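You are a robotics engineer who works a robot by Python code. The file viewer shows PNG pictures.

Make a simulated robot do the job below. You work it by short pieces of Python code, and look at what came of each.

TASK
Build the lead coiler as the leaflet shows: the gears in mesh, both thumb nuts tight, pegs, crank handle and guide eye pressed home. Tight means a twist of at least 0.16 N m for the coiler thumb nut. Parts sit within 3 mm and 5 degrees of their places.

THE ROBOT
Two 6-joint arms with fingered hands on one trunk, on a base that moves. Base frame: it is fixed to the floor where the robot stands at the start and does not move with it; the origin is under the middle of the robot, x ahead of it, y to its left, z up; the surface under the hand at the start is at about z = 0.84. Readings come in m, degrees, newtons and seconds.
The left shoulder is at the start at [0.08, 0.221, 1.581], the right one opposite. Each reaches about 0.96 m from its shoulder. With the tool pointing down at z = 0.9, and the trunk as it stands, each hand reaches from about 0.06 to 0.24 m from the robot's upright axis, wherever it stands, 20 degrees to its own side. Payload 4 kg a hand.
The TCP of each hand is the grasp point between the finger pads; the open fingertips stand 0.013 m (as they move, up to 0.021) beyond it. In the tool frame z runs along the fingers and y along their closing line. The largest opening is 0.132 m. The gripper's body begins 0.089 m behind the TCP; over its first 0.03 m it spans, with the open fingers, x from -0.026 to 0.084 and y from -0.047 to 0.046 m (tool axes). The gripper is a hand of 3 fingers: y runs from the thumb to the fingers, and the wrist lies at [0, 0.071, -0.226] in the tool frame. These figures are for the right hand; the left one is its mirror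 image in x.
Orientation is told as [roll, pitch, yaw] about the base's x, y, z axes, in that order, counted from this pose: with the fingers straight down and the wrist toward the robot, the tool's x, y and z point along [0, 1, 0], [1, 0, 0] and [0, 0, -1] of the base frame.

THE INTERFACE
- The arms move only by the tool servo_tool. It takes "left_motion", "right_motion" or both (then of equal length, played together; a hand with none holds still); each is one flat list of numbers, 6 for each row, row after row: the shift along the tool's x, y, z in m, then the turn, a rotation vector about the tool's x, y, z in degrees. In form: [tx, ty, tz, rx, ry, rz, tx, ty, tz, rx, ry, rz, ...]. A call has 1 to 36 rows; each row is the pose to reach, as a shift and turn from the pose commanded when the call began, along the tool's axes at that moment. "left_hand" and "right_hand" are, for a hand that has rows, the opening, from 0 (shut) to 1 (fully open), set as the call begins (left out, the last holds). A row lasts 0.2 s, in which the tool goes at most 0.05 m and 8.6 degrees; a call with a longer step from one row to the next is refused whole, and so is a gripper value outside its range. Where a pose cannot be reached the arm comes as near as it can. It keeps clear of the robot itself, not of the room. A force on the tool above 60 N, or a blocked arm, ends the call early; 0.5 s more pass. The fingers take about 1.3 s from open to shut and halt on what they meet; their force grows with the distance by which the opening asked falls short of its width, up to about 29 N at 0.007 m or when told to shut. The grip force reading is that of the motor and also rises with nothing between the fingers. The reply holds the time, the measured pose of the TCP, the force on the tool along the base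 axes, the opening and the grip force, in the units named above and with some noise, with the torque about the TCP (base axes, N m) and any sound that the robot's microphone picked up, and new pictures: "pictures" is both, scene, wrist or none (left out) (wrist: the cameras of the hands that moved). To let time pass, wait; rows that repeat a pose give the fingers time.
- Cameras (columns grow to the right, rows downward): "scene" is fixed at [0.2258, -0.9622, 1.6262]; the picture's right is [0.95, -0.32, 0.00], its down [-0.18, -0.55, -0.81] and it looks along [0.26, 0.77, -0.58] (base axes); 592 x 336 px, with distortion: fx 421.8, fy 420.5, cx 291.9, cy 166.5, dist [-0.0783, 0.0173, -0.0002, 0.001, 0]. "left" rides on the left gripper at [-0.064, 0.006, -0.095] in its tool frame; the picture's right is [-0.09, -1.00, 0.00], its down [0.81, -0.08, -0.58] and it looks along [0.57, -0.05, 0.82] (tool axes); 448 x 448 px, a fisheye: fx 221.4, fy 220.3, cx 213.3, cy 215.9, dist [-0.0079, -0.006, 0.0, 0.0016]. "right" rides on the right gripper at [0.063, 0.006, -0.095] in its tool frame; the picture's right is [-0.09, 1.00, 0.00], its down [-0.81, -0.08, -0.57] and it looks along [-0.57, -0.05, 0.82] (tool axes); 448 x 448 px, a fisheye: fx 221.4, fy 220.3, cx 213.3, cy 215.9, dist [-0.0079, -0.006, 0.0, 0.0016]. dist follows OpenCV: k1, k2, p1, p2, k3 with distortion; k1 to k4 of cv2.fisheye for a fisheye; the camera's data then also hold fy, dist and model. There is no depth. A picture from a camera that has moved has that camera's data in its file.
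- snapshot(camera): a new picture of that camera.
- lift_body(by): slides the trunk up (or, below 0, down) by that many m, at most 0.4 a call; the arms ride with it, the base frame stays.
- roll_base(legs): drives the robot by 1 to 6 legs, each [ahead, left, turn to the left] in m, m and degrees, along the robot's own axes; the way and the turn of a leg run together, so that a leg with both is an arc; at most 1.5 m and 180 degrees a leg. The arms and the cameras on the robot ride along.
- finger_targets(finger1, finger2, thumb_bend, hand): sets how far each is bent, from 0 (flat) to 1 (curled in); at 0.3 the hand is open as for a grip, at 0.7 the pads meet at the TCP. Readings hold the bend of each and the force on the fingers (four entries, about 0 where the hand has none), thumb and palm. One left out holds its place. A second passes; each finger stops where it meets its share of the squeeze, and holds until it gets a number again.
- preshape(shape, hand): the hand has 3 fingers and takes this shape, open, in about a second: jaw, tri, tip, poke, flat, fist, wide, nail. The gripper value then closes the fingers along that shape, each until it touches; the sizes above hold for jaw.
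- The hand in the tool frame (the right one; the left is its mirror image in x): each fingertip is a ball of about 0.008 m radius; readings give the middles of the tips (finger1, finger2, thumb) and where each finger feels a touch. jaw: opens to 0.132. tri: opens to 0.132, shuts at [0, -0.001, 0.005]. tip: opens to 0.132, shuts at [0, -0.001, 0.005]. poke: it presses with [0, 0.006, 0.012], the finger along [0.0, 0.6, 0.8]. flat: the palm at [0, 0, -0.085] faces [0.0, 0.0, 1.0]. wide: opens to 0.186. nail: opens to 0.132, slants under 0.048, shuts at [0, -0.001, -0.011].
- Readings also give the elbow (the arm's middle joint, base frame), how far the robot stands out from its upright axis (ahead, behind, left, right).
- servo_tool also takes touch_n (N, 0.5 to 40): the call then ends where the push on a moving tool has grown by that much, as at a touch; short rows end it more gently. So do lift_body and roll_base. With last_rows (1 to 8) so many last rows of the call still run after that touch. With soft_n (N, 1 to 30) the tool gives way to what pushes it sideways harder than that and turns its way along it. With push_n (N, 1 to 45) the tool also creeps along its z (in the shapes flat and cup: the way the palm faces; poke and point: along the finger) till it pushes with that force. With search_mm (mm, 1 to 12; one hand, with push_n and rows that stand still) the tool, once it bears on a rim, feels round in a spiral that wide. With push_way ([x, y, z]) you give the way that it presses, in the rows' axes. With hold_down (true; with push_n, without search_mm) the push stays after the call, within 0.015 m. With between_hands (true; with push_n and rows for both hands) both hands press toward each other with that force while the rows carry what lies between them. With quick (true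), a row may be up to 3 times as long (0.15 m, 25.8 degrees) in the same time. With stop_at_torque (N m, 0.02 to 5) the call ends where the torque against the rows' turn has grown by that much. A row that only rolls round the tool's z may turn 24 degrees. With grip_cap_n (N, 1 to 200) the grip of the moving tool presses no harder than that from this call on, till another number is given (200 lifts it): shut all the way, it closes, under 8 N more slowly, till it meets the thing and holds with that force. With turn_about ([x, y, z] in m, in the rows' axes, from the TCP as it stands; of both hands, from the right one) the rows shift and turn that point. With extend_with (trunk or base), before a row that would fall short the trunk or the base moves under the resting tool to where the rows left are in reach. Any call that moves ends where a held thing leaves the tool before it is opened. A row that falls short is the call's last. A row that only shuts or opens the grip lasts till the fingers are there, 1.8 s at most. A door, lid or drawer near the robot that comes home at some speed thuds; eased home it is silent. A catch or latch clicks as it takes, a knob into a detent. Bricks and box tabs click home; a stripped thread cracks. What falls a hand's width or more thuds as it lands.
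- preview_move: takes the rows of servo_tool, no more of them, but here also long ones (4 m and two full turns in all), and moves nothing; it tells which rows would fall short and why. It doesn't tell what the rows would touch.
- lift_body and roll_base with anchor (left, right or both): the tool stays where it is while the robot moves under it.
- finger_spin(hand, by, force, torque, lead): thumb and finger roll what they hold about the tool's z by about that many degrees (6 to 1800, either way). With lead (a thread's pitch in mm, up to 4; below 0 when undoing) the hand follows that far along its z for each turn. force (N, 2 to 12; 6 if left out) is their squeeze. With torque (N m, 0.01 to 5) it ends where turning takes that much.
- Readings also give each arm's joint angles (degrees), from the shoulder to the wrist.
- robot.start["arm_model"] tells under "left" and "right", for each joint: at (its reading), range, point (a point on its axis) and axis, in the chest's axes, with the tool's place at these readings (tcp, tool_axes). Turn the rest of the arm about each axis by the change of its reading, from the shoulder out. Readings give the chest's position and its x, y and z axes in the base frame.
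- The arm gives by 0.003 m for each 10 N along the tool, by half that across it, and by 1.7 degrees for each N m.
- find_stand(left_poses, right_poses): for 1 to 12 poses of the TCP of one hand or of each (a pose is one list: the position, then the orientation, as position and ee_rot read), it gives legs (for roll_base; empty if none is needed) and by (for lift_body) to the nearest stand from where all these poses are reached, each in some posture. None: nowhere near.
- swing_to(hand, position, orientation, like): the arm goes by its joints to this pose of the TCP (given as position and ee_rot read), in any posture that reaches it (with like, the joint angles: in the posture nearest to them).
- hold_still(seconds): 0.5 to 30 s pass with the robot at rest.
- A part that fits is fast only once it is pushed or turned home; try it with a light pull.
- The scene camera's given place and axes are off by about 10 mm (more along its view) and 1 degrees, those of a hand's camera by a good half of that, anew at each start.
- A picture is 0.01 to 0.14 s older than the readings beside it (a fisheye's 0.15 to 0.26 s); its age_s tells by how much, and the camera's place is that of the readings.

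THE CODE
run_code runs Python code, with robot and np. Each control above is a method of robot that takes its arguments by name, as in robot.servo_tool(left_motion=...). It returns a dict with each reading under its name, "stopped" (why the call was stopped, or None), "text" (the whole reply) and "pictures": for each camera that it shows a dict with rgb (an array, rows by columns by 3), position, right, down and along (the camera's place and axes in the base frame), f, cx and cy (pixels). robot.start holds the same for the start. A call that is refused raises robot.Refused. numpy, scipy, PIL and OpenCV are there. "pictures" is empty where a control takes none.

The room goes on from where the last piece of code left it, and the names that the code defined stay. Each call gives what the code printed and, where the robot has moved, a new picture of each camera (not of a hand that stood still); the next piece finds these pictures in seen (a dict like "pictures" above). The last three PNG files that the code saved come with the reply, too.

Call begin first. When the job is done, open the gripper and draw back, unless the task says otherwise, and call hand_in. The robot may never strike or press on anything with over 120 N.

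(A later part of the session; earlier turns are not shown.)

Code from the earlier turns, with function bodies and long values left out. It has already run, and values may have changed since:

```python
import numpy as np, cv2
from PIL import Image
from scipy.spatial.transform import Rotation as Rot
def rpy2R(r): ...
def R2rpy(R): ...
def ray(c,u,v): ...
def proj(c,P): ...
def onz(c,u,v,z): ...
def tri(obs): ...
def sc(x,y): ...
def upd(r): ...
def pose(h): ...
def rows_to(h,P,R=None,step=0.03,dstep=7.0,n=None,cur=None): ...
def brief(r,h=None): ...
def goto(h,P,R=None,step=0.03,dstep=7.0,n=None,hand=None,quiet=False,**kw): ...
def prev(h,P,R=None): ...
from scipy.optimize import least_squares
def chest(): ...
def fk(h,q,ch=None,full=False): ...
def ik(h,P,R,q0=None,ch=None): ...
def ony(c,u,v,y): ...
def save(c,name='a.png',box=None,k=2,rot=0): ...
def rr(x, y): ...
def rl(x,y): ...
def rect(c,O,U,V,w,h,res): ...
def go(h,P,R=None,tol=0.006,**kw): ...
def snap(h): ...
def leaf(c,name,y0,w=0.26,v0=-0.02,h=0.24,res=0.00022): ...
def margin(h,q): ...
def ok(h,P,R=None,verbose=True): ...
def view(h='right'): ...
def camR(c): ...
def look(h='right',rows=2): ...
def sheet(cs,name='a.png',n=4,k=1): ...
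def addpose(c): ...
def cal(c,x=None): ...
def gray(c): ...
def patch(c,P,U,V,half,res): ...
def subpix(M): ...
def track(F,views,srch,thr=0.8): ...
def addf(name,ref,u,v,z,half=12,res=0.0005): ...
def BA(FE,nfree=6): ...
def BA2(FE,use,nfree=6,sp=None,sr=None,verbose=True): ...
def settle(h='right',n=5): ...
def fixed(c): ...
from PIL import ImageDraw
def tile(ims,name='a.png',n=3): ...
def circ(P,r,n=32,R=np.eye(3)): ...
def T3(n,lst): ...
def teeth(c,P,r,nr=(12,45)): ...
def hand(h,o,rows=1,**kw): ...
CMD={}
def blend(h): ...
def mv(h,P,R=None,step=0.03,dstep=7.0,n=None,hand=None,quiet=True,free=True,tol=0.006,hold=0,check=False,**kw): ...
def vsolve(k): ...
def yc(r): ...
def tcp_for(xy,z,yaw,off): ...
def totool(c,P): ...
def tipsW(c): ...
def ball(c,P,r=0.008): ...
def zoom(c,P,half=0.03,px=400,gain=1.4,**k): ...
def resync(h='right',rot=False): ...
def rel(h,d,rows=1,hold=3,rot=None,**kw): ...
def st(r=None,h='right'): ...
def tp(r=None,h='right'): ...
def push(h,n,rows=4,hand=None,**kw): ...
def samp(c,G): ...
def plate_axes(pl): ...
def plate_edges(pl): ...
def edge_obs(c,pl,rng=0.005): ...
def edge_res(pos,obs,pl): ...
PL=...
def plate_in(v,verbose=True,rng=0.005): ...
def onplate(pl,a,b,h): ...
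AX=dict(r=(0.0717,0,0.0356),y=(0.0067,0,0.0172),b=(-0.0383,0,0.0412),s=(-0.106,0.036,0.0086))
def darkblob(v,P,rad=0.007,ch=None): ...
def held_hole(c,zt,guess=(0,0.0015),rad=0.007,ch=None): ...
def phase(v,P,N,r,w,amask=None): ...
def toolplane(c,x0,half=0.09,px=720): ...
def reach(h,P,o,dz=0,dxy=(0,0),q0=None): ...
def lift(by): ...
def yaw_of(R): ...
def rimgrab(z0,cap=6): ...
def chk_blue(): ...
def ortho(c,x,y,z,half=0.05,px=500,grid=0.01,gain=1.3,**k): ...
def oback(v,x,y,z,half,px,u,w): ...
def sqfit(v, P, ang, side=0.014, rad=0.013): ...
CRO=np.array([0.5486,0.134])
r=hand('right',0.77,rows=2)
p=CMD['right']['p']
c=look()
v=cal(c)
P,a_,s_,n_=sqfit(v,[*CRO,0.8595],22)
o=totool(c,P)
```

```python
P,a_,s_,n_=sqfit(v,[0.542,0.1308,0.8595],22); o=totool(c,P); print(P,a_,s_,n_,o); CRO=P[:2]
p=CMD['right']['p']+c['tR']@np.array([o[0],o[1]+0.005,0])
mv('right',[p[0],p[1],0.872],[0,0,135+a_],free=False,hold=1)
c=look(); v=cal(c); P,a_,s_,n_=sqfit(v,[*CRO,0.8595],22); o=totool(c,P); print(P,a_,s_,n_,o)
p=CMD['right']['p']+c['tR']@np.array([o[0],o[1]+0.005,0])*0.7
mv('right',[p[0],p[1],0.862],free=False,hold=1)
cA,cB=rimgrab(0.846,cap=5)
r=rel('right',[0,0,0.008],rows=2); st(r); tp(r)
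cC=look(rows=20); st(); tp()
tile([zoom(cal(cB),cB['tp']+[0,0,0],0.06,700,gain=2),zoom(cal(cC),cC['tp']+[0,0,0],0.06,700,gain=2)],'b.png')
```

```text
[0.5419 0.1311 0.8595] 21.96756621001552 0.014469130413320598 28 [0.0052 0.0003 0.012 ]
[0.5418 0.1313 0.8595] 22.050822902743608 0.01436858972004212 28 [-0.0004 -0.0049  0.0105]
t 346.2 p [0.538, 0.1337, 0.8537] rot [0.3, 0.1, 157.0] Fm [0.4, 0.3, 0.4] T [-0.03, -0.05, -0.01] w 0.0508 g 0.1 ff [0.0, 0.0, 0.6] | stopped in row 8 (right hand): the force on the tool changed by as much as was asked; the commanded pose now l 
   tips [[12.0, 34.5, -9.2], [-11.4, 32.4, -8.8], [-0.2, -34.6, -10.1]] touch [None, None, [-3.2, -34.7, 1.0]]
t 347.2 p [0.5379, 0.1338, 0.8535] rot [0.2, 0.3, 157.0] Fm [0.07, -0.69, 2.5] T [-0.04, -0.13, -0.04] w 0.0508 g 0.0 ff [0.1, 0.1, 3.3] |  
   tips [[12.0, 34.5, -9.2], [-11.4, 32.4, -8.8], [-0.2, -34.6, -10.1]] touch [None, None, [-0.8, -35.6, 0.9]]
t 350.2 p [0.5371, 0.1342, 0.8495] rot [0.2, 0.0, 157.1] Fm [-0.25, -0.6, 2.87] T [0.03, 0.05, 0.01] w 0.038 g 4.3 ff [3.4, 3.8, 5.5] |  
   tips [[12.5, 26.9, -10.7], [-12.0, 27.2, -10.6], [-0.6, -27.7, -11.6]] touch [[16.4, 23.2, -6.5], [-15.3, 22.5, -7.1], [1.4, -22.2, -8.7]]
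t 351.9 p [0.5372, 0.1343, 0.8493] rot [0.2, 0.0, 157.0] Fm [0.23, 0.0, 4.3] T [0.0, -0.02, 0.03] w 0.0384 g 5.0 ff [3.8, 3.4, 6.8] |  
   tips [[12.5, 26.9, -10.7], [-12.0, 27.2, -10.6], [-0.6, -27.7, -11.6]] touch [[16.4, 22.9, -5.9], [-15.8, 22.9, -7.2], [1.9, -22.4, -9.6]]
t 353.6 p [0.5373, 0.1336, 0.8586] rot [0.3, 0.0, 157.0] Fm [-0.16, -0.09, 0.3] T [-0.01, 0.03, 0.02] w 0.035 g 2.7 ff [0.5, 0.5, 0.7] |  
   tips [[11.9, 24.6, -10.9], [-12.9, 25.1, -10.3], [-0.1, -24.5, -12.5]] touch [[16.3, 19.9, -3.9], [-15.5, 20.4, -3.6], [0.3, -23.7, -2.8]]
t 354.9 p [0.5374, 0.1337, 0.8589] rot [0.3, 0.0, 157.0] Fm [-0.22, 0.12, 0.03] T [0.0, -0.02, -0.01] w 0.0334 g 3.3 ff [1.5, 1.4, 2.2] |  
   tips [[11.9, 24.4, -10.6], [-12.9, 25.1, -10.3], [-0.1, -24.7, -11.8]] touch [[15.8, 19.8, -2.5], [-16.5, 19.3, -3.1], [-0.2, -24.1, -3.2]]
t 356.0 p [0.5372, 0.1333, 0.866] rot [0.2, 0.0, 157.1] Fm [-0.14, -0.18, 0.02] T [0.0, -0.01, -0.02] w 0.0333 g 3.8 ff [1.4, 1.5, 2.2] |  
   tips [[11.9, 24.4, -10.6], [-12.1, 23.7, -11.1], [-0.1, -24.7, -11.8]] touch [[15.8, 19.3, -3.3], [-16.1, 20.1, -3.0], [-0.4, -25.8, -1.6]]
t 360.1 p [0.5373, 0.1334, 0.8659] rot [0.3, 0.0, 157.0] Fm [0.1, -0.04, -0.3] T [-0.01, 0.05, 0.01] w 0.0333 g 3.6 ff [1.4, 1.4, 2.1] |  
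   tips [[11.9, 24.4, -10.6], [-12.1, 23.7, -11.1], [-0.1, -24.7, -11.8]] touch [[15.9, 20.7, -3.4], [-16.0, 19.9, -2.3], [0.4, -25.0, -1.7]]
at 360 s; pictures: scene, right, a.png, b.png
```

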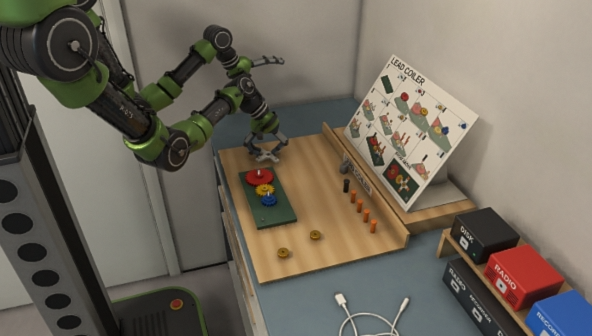

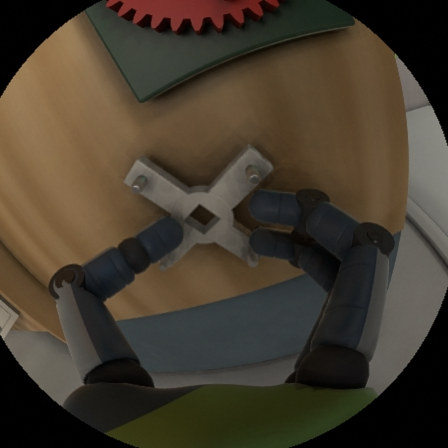

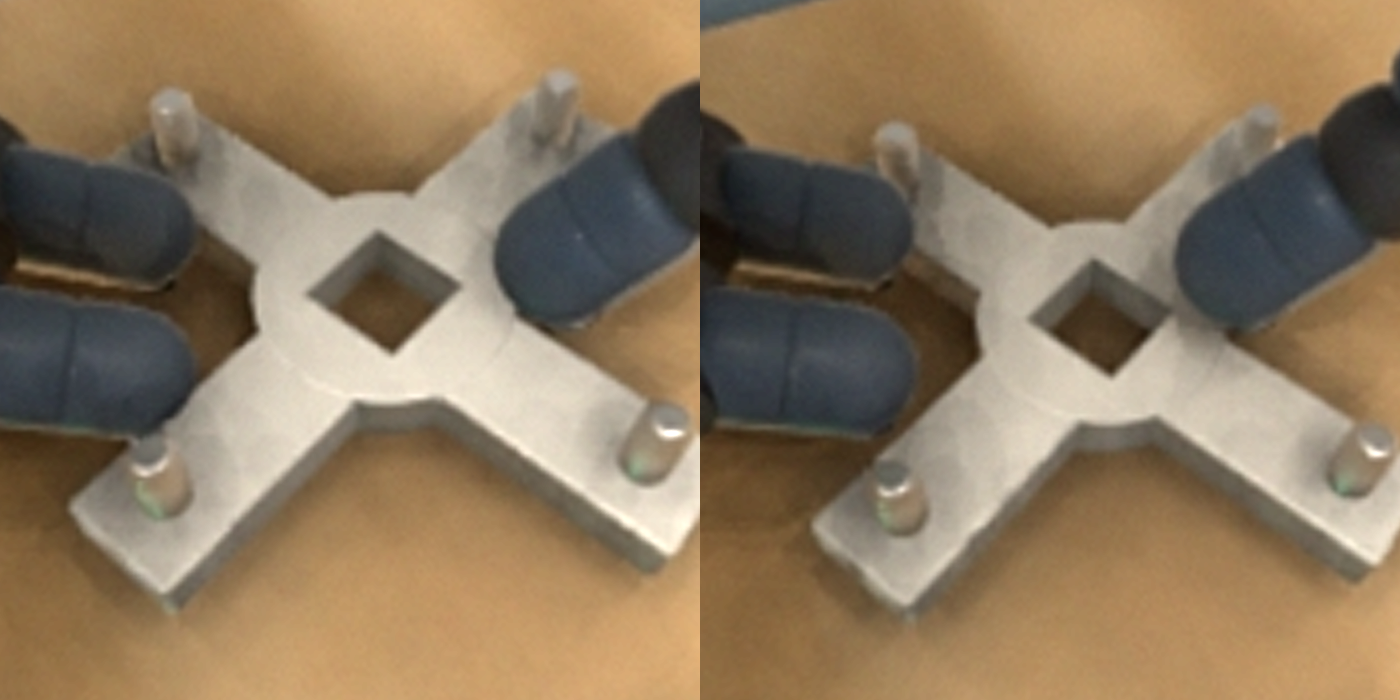

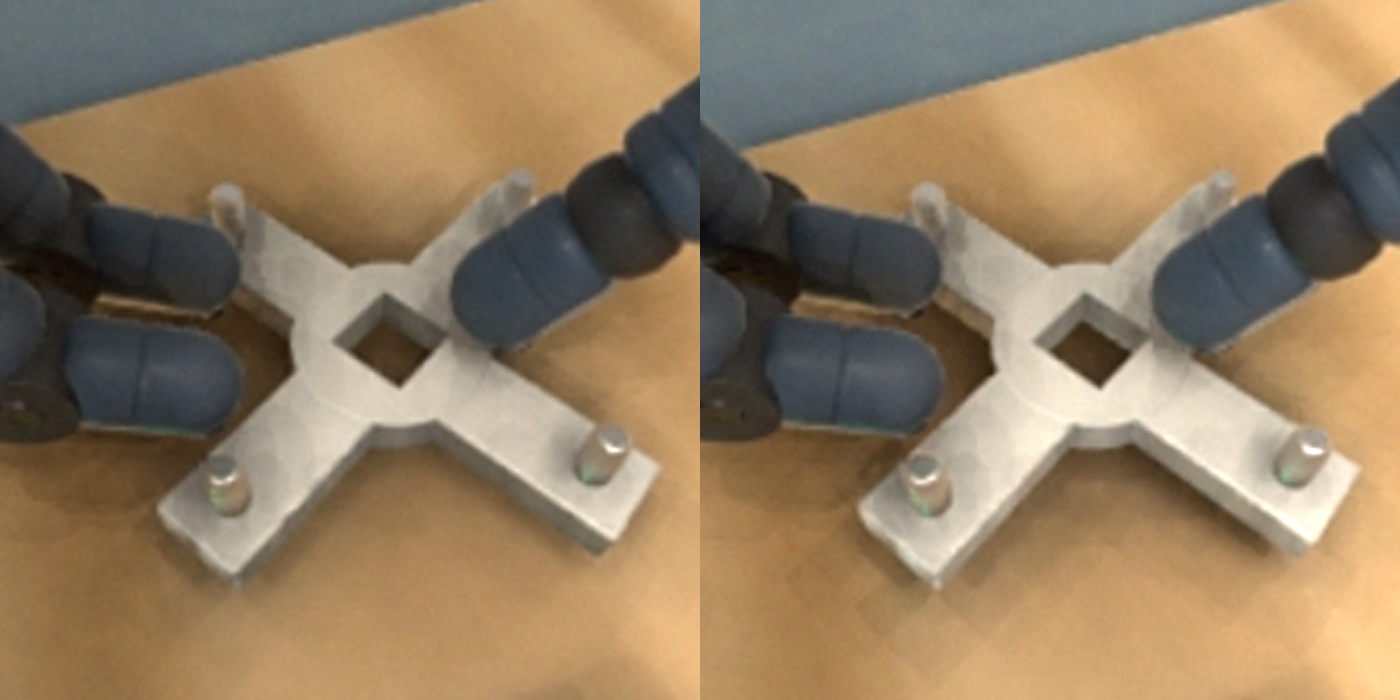

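```python
def toolcam(c):
    d=dict(c); d['tp']=np.zeros(3); d['tR']=np.eye(3); return cal(d)
def inhand_fit(cRef,cNow,zref,ctr,mask_fn,x0=np.zeros(6),half=0.046):
    # photometric fit of a planar top face, from a reference picture (face at tool z = zref) to the present one
    a=toolcam(cRef);b=toolcam(cNow); s=np.arange(-half,half,0.0005); X,Y=np.meshgrid(s,s); m=mask_fn(X,Y)
    Q=np.stack([X[m],Y[m],0*X[m]],1); C0=np.array([ctr[0],ctr[1],zref])
    def feat(c,sig):
        g=c['rgb'].astype(np.float32); return cv2.GaussianBlur(g[...,2],(0,0),sig)
    from scipy.ndimage import map_coordinates
    x=np.array(x0,float)
    for sig in (2.0,1.0,0.6):
        A=feat(cRef,sig);B=feat(cNow,sig); uv=proj(a,C0+Q); ta=map_coordinates(A,[uv[:,1],uv[:,0]],order=1)
        def f(x):
            P=C0+x[:3]/1000+Q@Rot.from_rotvec(np.radians(x[3:6])).as_matrix().T; uv=proj(b,P); tb=map_coordinates(B,[uv[:,1],uv[:,0]],order=1)
            k=np.polyfit(tb,ta,1); return ta-np.polyval(k,tb)
        x=least_squares(f,x,loss='soft_l1',f_scale=4,diff_step=None,x_scale=1.0,jac='3-point').x
    return x
def tool_ortho(c,ctr,R=np.eye(3),half=0.05,px=700,gain=1.8):
    s=(np.arange(px)-(px-1)/2)*2*half/px; G=np.asarray(ctr)+(s[None,:,None]*np.array([0,1,0])+s[:,None,None]*np.array([-1,0,0]))@R.T
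    col,_=samp(toolcam(c),G); im=Image.fromarray(np.clip(col*gain,0,255).astype(np.uint8)); d=ImageDraw.Draw(im); d.line([px/2-8,px/2,px/2+8,px/2],fill=(0,255,0)); d.line([px/2,px/2-8,px/2,px/2+8],fill=(0,255,0)); return im
P,a_,s_,n_=sqfit(cal(cA),cA['tp']+cA['tR']@np.array([0,-0.0045,-0.009]),22); oA=totool(cA,P); print(oA,a_,s_,yaw_of(cA['tR']))
def cmask(X,Y):
    U=(X+Y)/np.sqrt(2);V=(X-Y)/np.sqrt(2); r=np.hypot(X,Y)
    arm=((np.abs(U)<0.0095)&(np.abs(V)<0.048))|((np.abs(V)<0.0095)&(np.abs(U)<0.048))|(r<0.019)
    pins=(np.hypot(np.abs(X)-0.025,np.abs(Y)-0.027)<0.006)
    return arm&~pins&((X>0.018)|((np.abs(Y)<0.011)))
xC=inhand_fit(cA,cC,-0.009,oA,cmask,[0,-1.5,5,0,0,0]); print(xC)
Rh=Rot.from_rotvec(np.radians(xC[3:])).as_matrix(); Ch=oA+xC[:3]/1000
tile([tool_ortho(cA,oA),tool_ortho(cC,Ch,Rh)],'a.png')
```

```text
[ 0.0004 -0.0045 -0.009 ] 21.07792857341167 0.014517015667728296 156.98809451749682
[-0.5465 -2.7031  6.741  -2.1349 -0.8925 -1.3753]
at 360 s; pictures: a.png
```

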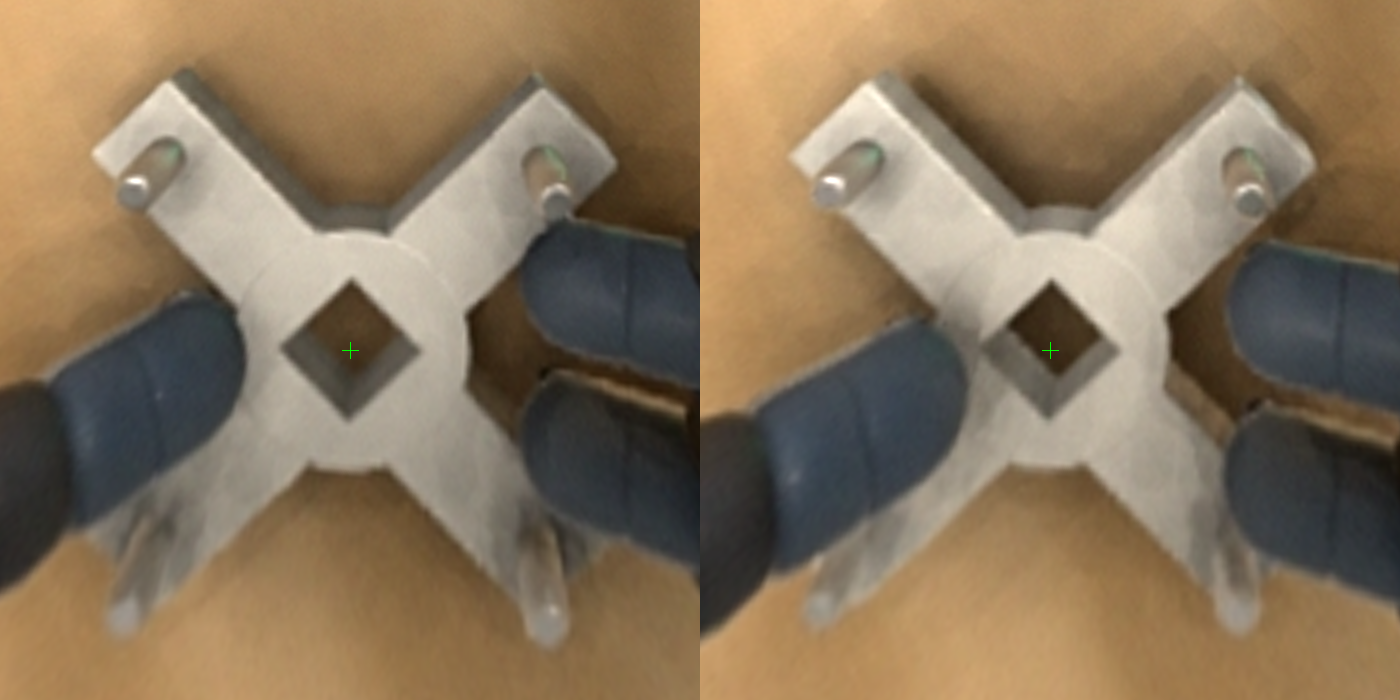

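```python
def Rz(a): return Rot.from_euler('z',a,degrees=True).as_matrix()
Robj=Rh@cA['tR'].T@Rz(21.08)
Rt=Rz(81.3-90)@Robj.T; print(R2rpy(Rt))
def tcp_obj(P,Rt,o): return np.asarray(P)-Rt@np.asarray(o)
mv('right',[0.55,0.133,0.878],step=0.004)
mv('right',[0.60,0.11,0.878],step=0.008); st(); tp()
mv('right',[0.595,-0.08,0.882],Rt,step=0.01,dstep=3,check=True); st(); tp()
T=onplate(PL,-0.0383,0,0)
mv('right',[0.585,-0.085,0.924],Rt,step=0.006)
mv('right',tcp_obj([T[0],T[1],0.925],Rt,Ch),Rt,step=0.008,check=True); st(); tp()
c=look(); v=cal(c); pl=plate_in(v); x_=inhand_fit(cA,c,-0.009,oA,cmask,xC); print(x_)
Ch=oA+x_[:3]/1000; Pw=c['tp']+c['tR']@Ch; e=onplate(pl,*AX['b'])-Pw; print('err',e*1000)
```

```text
[  0.9893   2.2437 125.8534]
t 363.4 p [0.5988, 0.11, 0.8779] rot [0.3, -0.1, 157.1] Fm [1.0, -0.1, -0.9] T [0.03, 0.0, 0.0] w 0.0332 g 3.8 ff [1.4, 1.5, 2.1] |  
   tips [[11.9, 24.4, -10.6], [-12.1, 23.7, -11.1], [-0.1, -24.7, -11.8]] touch [[16.0, 19.7, -3.1], [-16.1, 20.0, -3.4], [-0.1, -25.4, -2.5]]
t 368.0 p [0.5937, -0.0804, 0.8798] rot [0.7, 2.2, 125.7] Fm [-0.7, 0.6, -0.4] T [0.01, -0.01, 0.01] w 0.0332 g 5.5 ff [2.3, 2.0, 3.2] |  
   tips [[12.1, 24.1, -12.4], [-12.1, 23.7, -11.1], [-0.2, -26.7, -11.8]] touch [[16.3, 19.1, -4.3], [-15.6, 18.7, -3.5], [0.2, -25.1, -2.4]]
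t 373.6 p [0.4705, -0.0893, 0.9236] rot [0.8, 2.2, 125.6] Fm [0.1, -0.3, 0.2] T [-0.03, -0.01, 0.02] w 0.0338 g 5.5 ff [2.9, 2.7, 4.2] |  
   tips [[12.1, 24.1, -12.4], [-12.1, 23.7, -11.1], [-0.2, -26.7, -11.8]] touch [[17.0, 19.7, -4.0], [-16.2, 20.0, -3.8], [-0.2, -25.1, -1.9]]
  plate d [-0.27  0.12 -0.    1.57] n [2, 24, 59, 25] med 0.04
[-0.1622 -2.8929  6.2546 -5.9294 -3.8657 -2.2302]
err [  0.5363  -0.4564 -18.998 ]
at 374 s; pictures: scene, right
```

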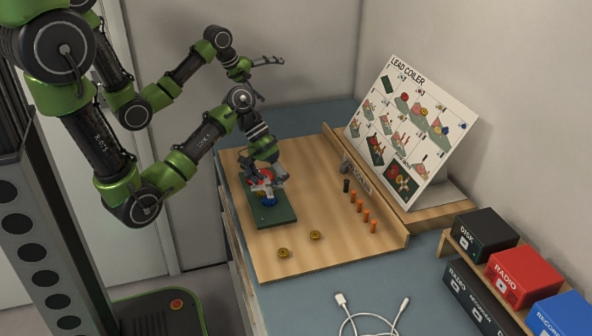

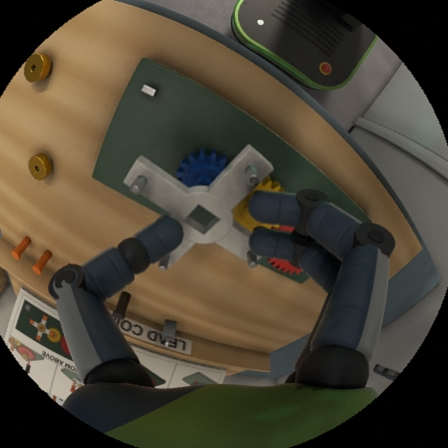

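```python
c1=c
p=CMD['right']['p']+[0.0004,-0.0003,0]
r=mv('right',[p[0],p[1],0.904],step=0.002,touch_n=2.5); st(r); tp(r)
c=look(); v=cal(c); pl=plate_in(v)
Ch0=oA+xC[:3]/1000
tile([tool_ortho(cC,Ch0,Rh),tool_ortho(c1,Ch0,Rh),tool_ortho(c,Ch0,Rh),zoom(v,c['tp']+c['tR']@Ch0,0.03,700,gain=2)],'a.png',2)
```

```text
t 376.6 p [0.4707, -0.0903, 0.9043] rot [0.8, 2.1, 125.7] Fm [0.1, 0.7, -1.0] T [-0.01, 0.0, -0.01] w 0.0338 g 5.2 ff [2.6, 2.9, 3.9] |  
   tips [[11.8, 25.2, -10.6], [-12.3, 24.9, -11.4], [0.2, -25.4, -12.9]] touch [[16.4, 20.1, -3.6], [-15.7, 19.8, -3.1], [0.5, -24.3, -2.0]]
  plate d [ 0.3   0.26 -0.1   0.6 ] n [3, 24, 55, 37] med 0.05
at 377 s; pictures: scene, right, a.png
```

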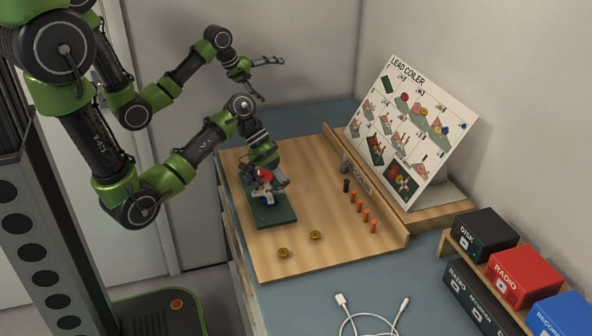

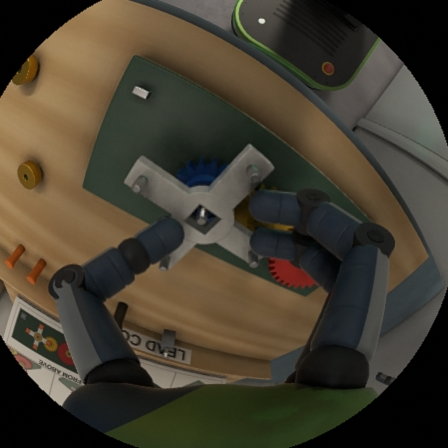

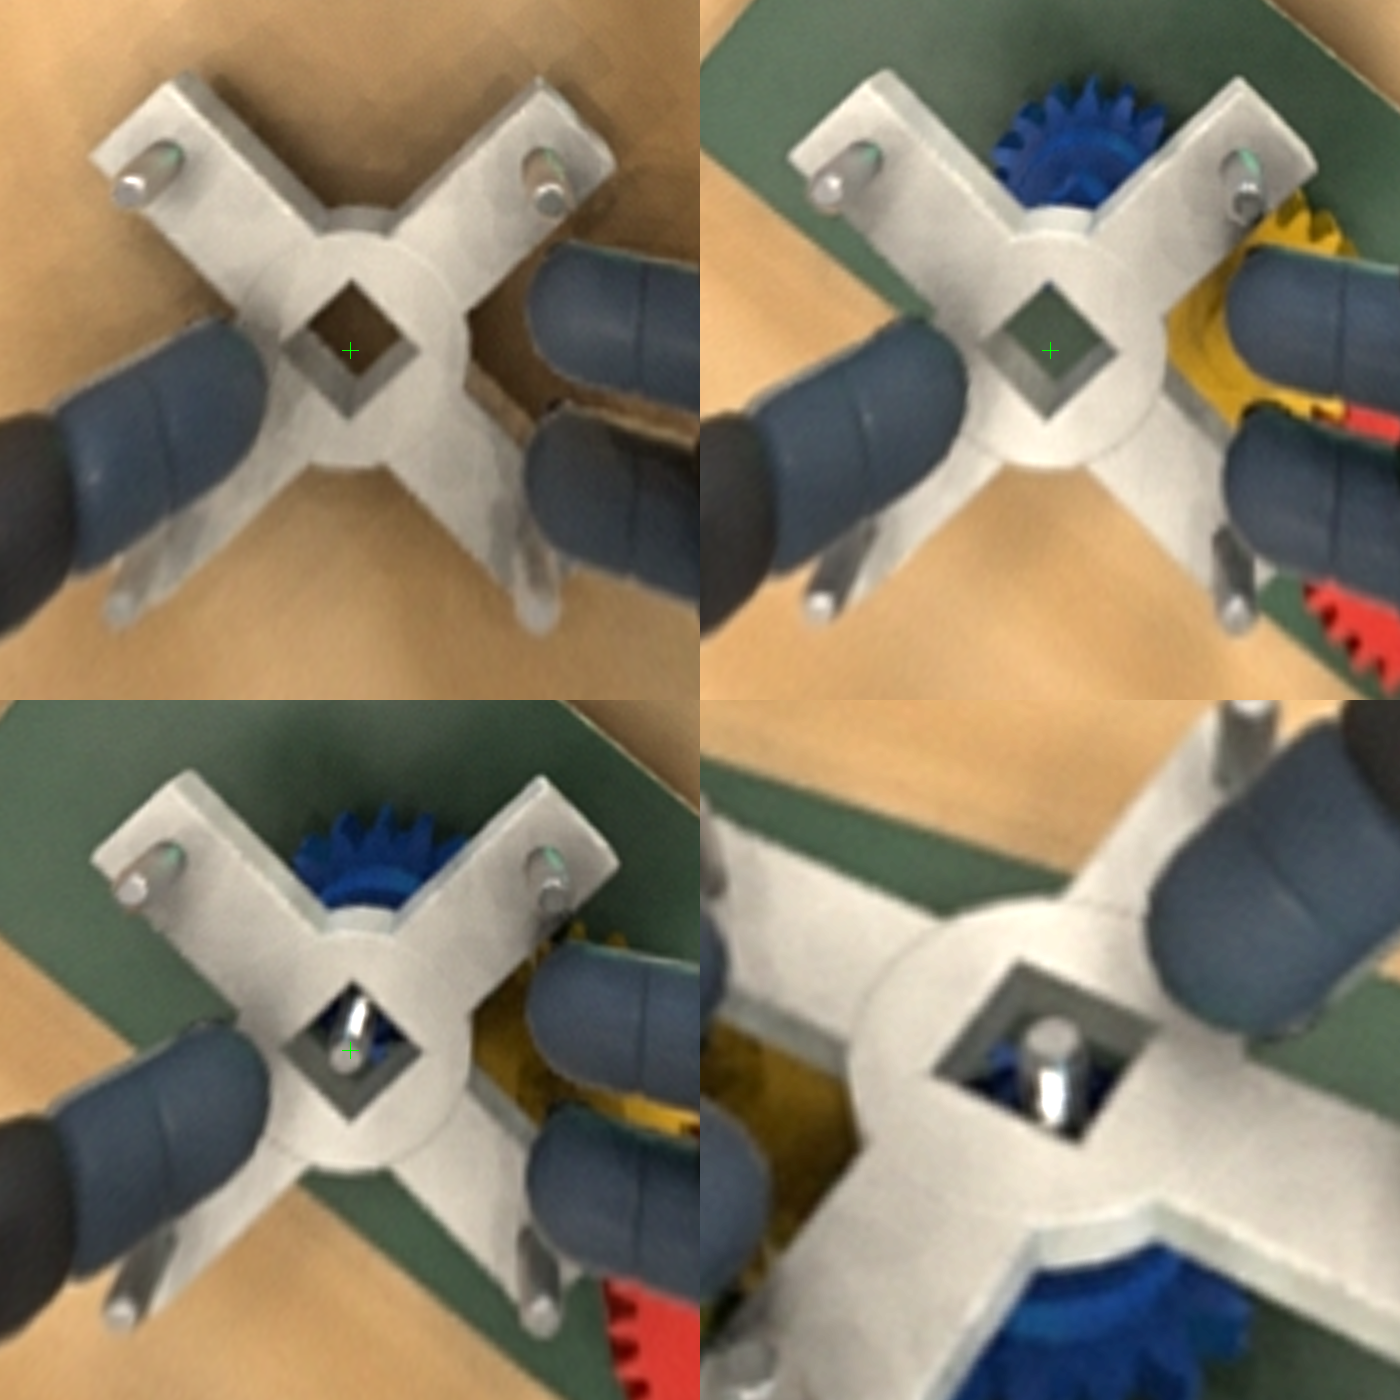

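```python
Pw=c['tp']+c['tR']@(Ch0+[0,0.0003,0]); e=onplate(pl,*AX['b'])-Pw; e2=c['tR']@np.array([-0.00035,-0.0008,0]); print(e*1000,e2*1000)
print(sqfit(v,Pw,81.3,side=0.0143))
d=(e+e2)/2
p=CMD['right']['p']+[d[0],d[1],0]
r=mv('right',[p[0],p[1],0.902],free=False); st(r)
r=mv('right',[p[0],p[1],0.886],step=0.001,touch_n=2.5); st(r); tp(r)
c=look(); v=cal(c)
tile([tool_ortho(c,Ch0,Rh),zoom(v,c['tp']+c['tR']@Ch0,0.03,700,gain=2)],'a.png',2)
```

```text
[0.3199 0.1926 0.4416] [ 0.7495 -0.4473  0.0265]
(array([ 0.475 , -0.0957,  0.9066]), np.float64(80.73192447936609), np.float64(0.014524170407215027), 26)
t 377.8 p [0.4706, -0.0915, 0.9022] rot [0.8, 2.1, 125.6] Fm [-0.6, 1.1, 0.2] T [0.01, -0.02, -0.05] w 0.0338 g 5.0 ff [2.8, 2.9, 4.1] |  
t 379.9 p [0.4699, -0.0908, 0.8974] rot [0.8, 2.2, 125.6] Fm [0.8, -0.6, -0.9] T [-0.01, -0.03, -0.01] w 0.034 g 4.8 ff [2.8, 2.8, 4.2] | stopped in row 8 (right hand): the force on the tool changed by as much as was asked; the commanded pose now l 
   tips [[11.8, 25.2, -10.6], [-12.3, 24.9, -11.4], [0.2, -25.4, -12.9]] touch [[15.6, 20.4, -2.6], [-15.4, 20.2, -2.6], [0.0, -23.8, -3.4]]
at 380 s; pictures: scene, right, a.png
```

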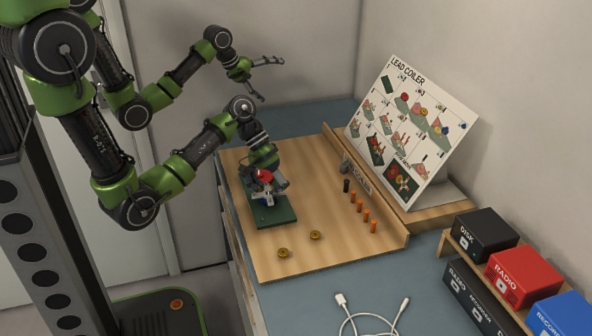

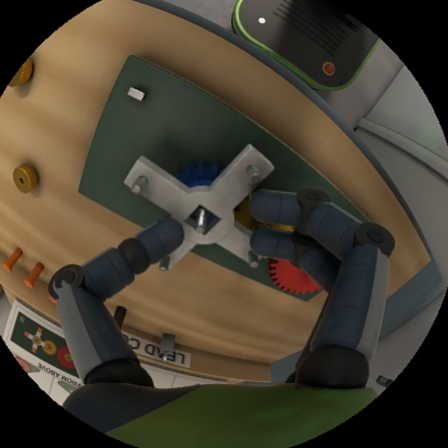

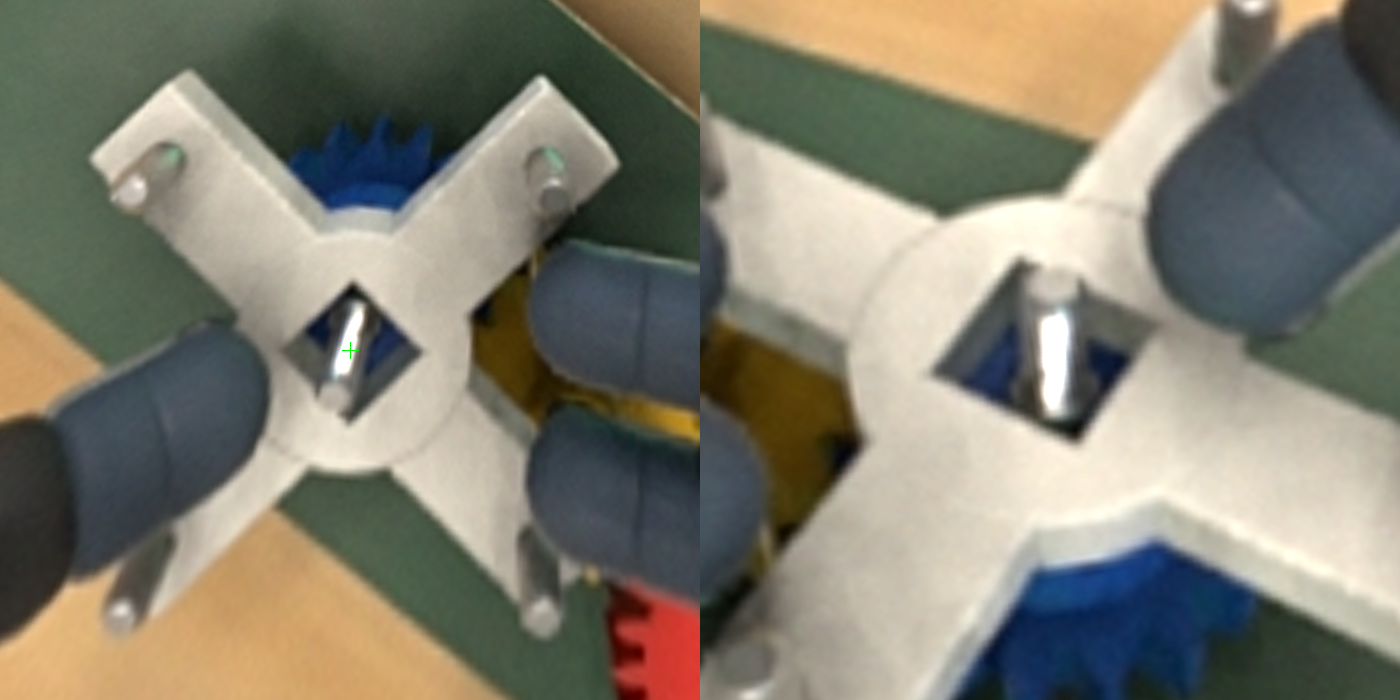

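```python
pl=plate_in(v); Pw=c['tp']+c['tR']@(Ch0+[0,0.0002,0]); e=onplate(pl,*AX['b'])-Pw; e2=c['tR']@np.array([-0.0004,-0.00125,0]); print(e*1000,e2*1000)
d=(e+e2)/2
r=rel('right',[d[0],d[1],0.001],hold=1); st(r)
p=CMD['right']['p']
r=mv('right',[p[0],p[1],0.886],step=0.001,touch_n=2.5); st(r); tp(r)
c=look(); v=cal(c); pl=plate_in(v); Pw=c['tp']+c['tR']@(Ch0+[0,0.0002,0]); e=onplate(pl,*AX['b'])-Pw; print(e*1000)
tile([tool_ortho(c,Ch0,Rh),zoom(v,c['tp']+c['tR']@Ch0,0.03,700,gain=2)],'a.png',2)
```

```text
plate d [ 0.03 -0.12 -0.08  0.65] n [2, 24, 53, 38] med 0.04
[0.7039 0.1881 7.0933] [ 1.0518 -0.7838  0.042 ]
t 381.0 p [0.471, -0.0917, 0.8986] rot [0.8, 2.2, 125.7] Fm [0.2, 0.0, -0.1] T [0.01, -0.03, -0.01] w 0.0329 g 3.9 ff [2.0, 1.8, 2.5] |  
t 382.9 p [0.4725, -0.0909, 0.8933] rot [0.8, 2.1, 125.7] Fm [-2.6, 0.5, -0.9] T [0.04, 0.01, 0.02] w 0.0333 g 4.7 ff [3.2, 3.2, 3.1] | stopped in row 7 (right hand): the force on the tool changed by as much as was asked; the commanded pose now l 
   tips [[12.2, 23.8, -10.4], [-12.3, 24.9, -11.0], [-0.2, -24.3, -11.7]] touch [[16.0, 19.6, -3.5], [-15.6, 20.6, -3.5], [-0.5, -23.5, -1.5]]
  plate d [ 1.14 -0.41 -0.02 -0.44] n [2, 24, 53, 38] med 0.05
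[-0.7504  0.2004 10.1968]
at 383 s; pictures: scene, right, a.png
```

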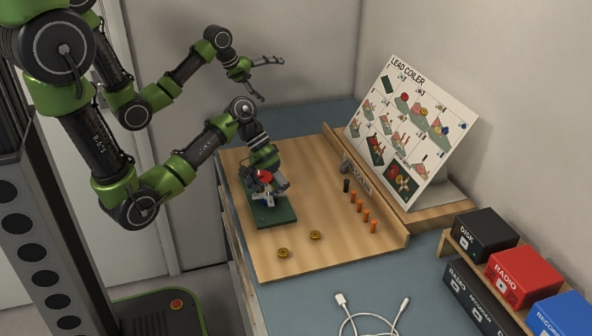

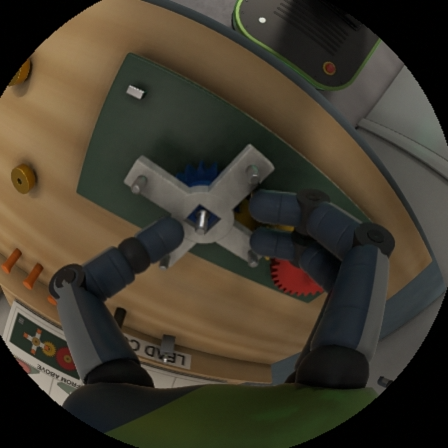

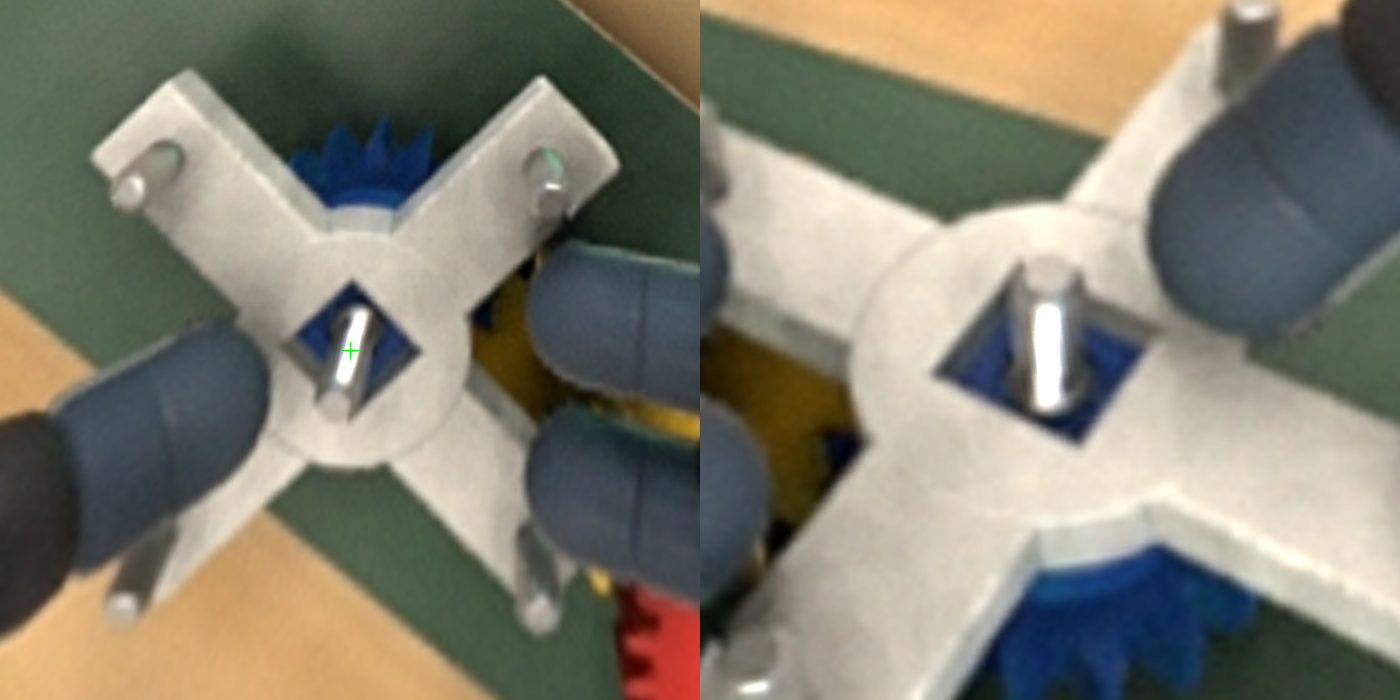

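```python
r=rel('right',[-0.0007,0.0001,0],hold=3); st(r)
for i in range(3):
    r=push('right',3.5,rows=8); st(r)
    if r['right_mean force'][2]>2.5: break
tp()
c=look(); v=cal(c); pl=plate_in(v)
tile([tool_ortho(c,Ch0,Rh),zoom(v,c['tp']+c['tR']@Ch0,0.03,700,gain=2)],'a.png',2)
```

```text
t 384.3 p [0.4723, -0.091, 0.8931] rot [0.8, 2.3, 125.6] Fm [-0.59, 0.18, 0.01] T [0.0, -0.05, -0.01] w 0.0337 g 2.8 ff [2.2, 2.2, 2.9] |  
t 386.3 p [0.4704, -0.0907, 0.8888] rot [0.7, 2.2, 125.6] Fm [0.06, -0.14, 1.78] T [-0.06, 0.01, 0.02] w 0.0337 g 5.0 ff [3.3, 2.9, 6.4] |  
t 388.2 p [0.4702, -0.0903, 0.8888] rot [0.8, 2.3, 125.7] Fm [0.53, -0.17, 3.33] T [-0.05, -0.04, 0.0] w 0.0337 g 5.0 ff [3.2, 3.1, 6.6] |  
   tips [[12.2, 23.8, -10.4], [-12.2, 25.0, -10.9], [0.5, -25.6, -12.3]] touch [[15.7, 20.1, -4.3], [-16.0, 20.8, -2.4], [-0.1, -24.7, -2.6]]
  plate d [-0.43  0.46  0.   -0.08] n [1, 24, 50, 38] med 0.04
at 389 s; pictures: scene, right, a.png
```

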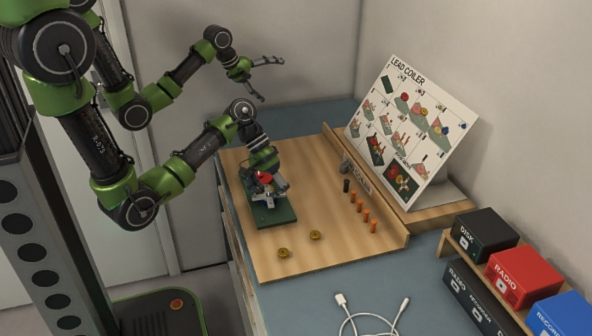

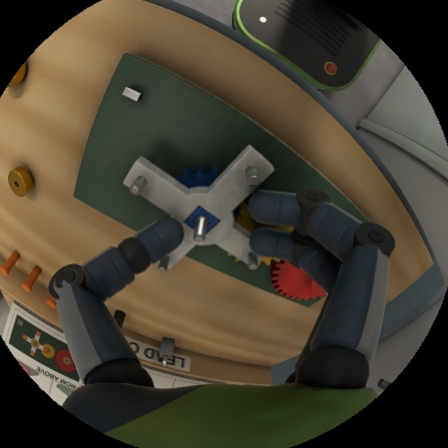

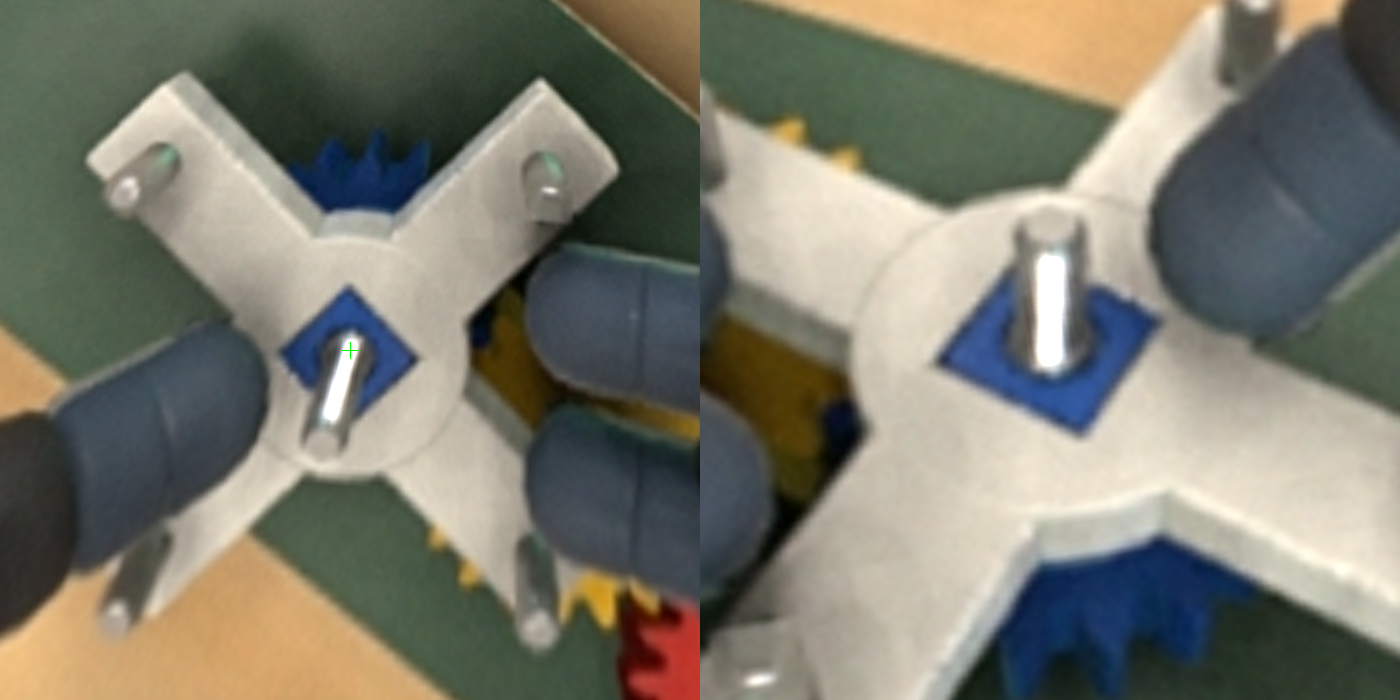

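```python
r=rel('right',[0,0,0.001],hold=1)
r=hand('right',0.36,rows=2); st(r)
p=CMD['right']['p']; mv('right',[p[0],p[1],0.94],[0,0,126],step=0.008)
upd(robot.preshape(shape='jaw',hand='right')); hand('right',0.8)
c=look(); v=cal(c); pl=plate_in(v); cX=c
T=onplate(pl,-0.0383,0,0.026)
N1=np.array([0.4518,-0.2821]);N2=np.array([0.5483,-0.2525])
mv('right',tcp_for(N2,0.94,130,(0.06,0)),[0,0,130],hand=0.5,check=True); cn1=look()
mv('right',tcp_for(N2,0.885,130,(-0.03,0)),[0,0,130],check=True); cn2=look()
P1,_=darkblob(cal(cn1),[*N2,0.8635]); print(P1)
tile([zoom(v,T,0.06,700,gain=1.8),ortho(cal(cn1),*N2,0.8635,0.02,700,grid=0.005),zoom(cal(cn2),[*N2,0.858],0.022,700,gain=2.2,marks=[circ([*P1[:2],0.8635],0.014),circ([*P1[:2],0.8505],0.014)])],'a.png',2)
```

```text
t 390.6 p [0.4712, -0.0898, 0.8889] rot [0.8, 2.1, 125.6] Fm [0.16, 0.09, 0.55] T [0.02, 0.01, -0.03] w 0.0478 g 0.1 ff [0.0, 0.1, 0.0] |  
  plate d [-0.37  0.23  0.05  0.97] n [4, 24, 42, 47] med 0.06
[ 0.5489 -0.2526  0.8635]
at 400 s; pictures: scene, right, a.png
```

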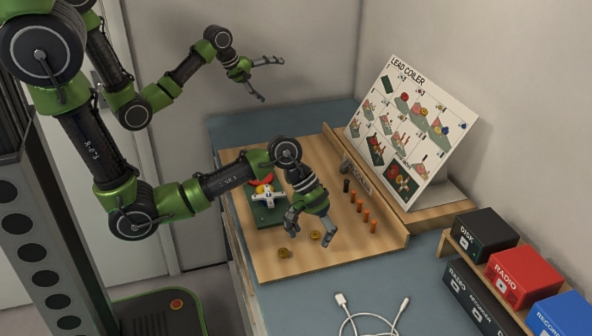

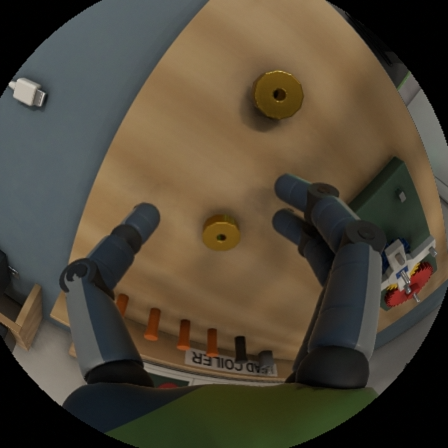

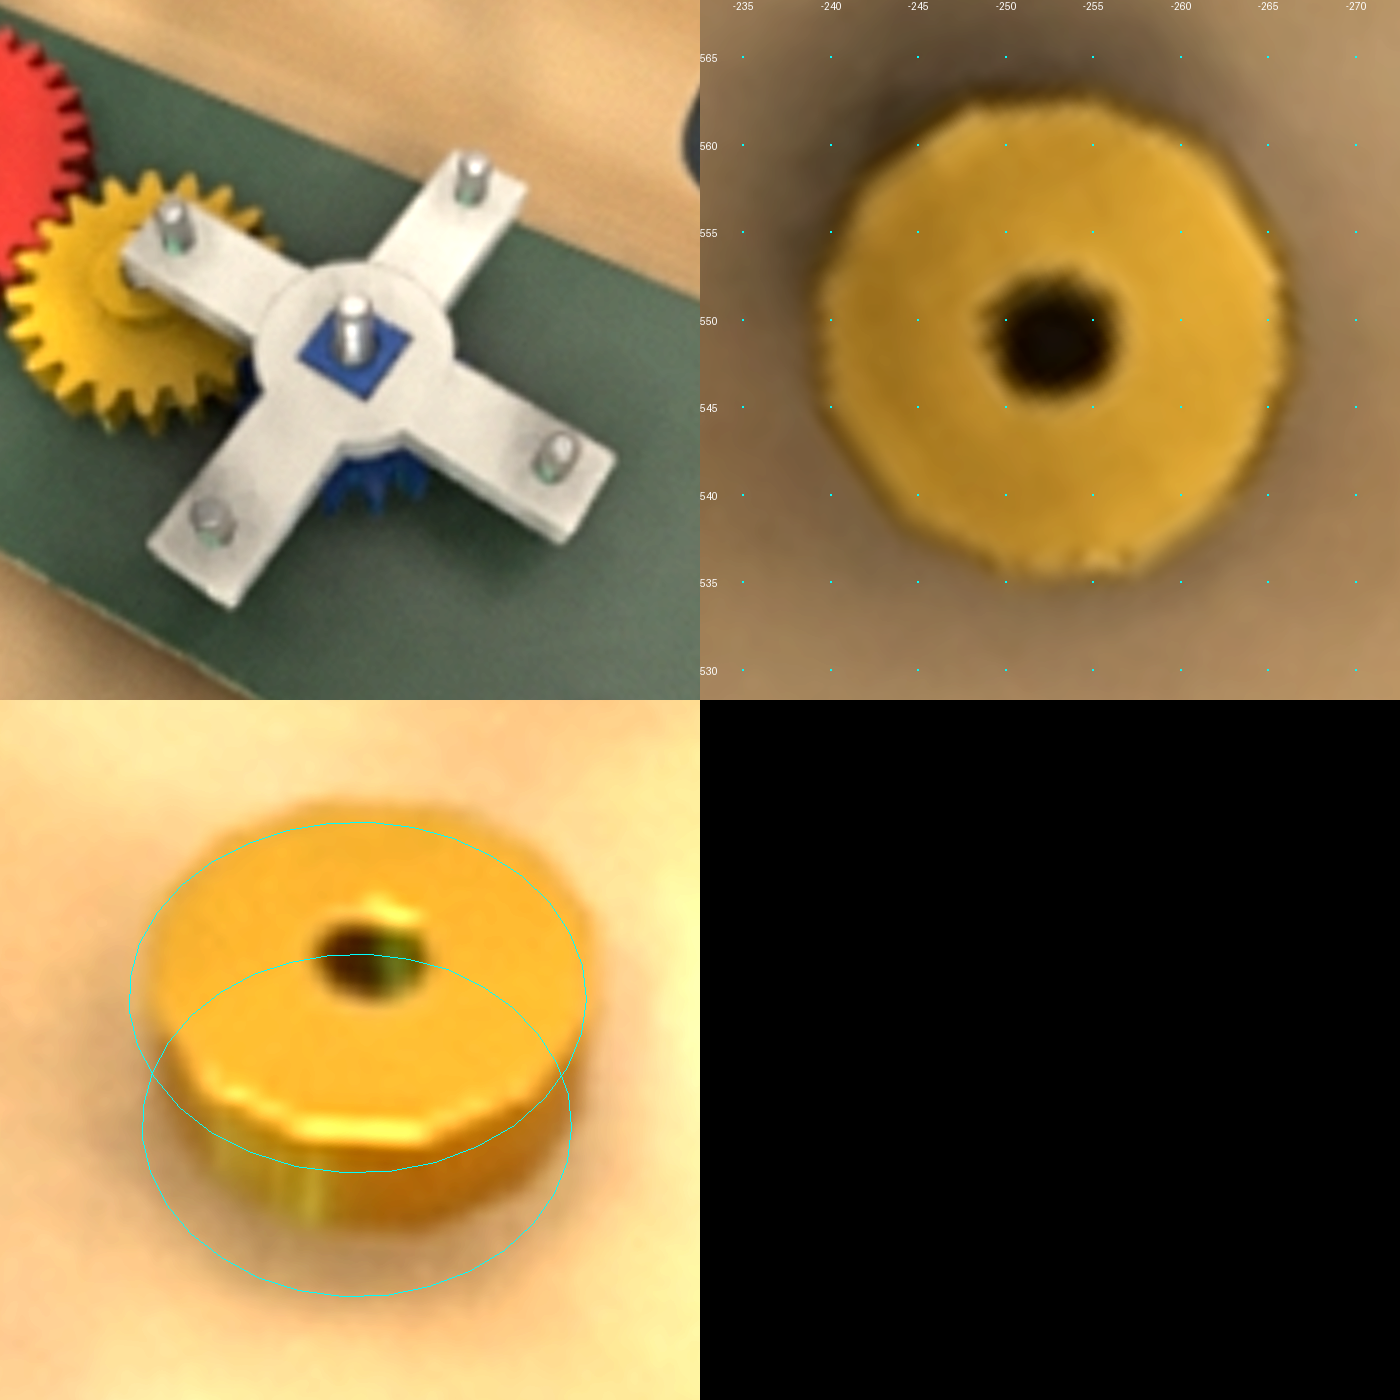

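```python
print(chest()[0])
for n,P in (('red',[0.480,0.0145,0.905]),('blue',[0.475,-0.096,0.912])):
  for dz in (0,0.08,0.16):
    q=None; s=''
    for yaw in range(215,-100,-20):
        m,q=reach('right',P,[0,0,yaw],dz,q0=q if q is not None else [-30,0,0,90,-10,-70,-165]); s+=' %d:%s'%(yaw,m)
    print(n,dz,s)
```

```text
[ 0.0026 -0.0003  1.4126]
red 0  215:X 195:9 175:30 155:25 135:14 115:2 95:X 75:X 55:X 35:X 15:X -5:X -25:X -45:X -65:8 -85:20
red 0.08  215:X 195:12 175:36 155:36 135:24 115:12 95:2 75:X 55:X 35:X 15:X -5:X -25:X -45:7 -65:18 -85:30
red 0.16  215:X 195:16 175:44 155:47 135:35 115:23 95:14 75:7 55:3 35:2 15:2 -5:5 -25:11 -45:19 -65:29 -85:41
blue 0  215:X 195:X 175:17 155:24 135:18 115:7 95:X 75:X 55:X 35:X 15:X -5:X -25:X -45:X -65:X -85:9
blue 0.08  215:X 195:X 175:21 155:35 135:29 115:16 95:5 75:X 55:X 35:X 15:X -5:X -25:X -45:X -65:7 -85:19
blue 0.16  215:X 195:X 175:27 155:49 135:39 115:27 95:15 75:6 55:X 35:X 15:X -5:X -25:1 -45:8 -65:18 -85:30
at 400 s; pictures: none, as the robot has not moved
```

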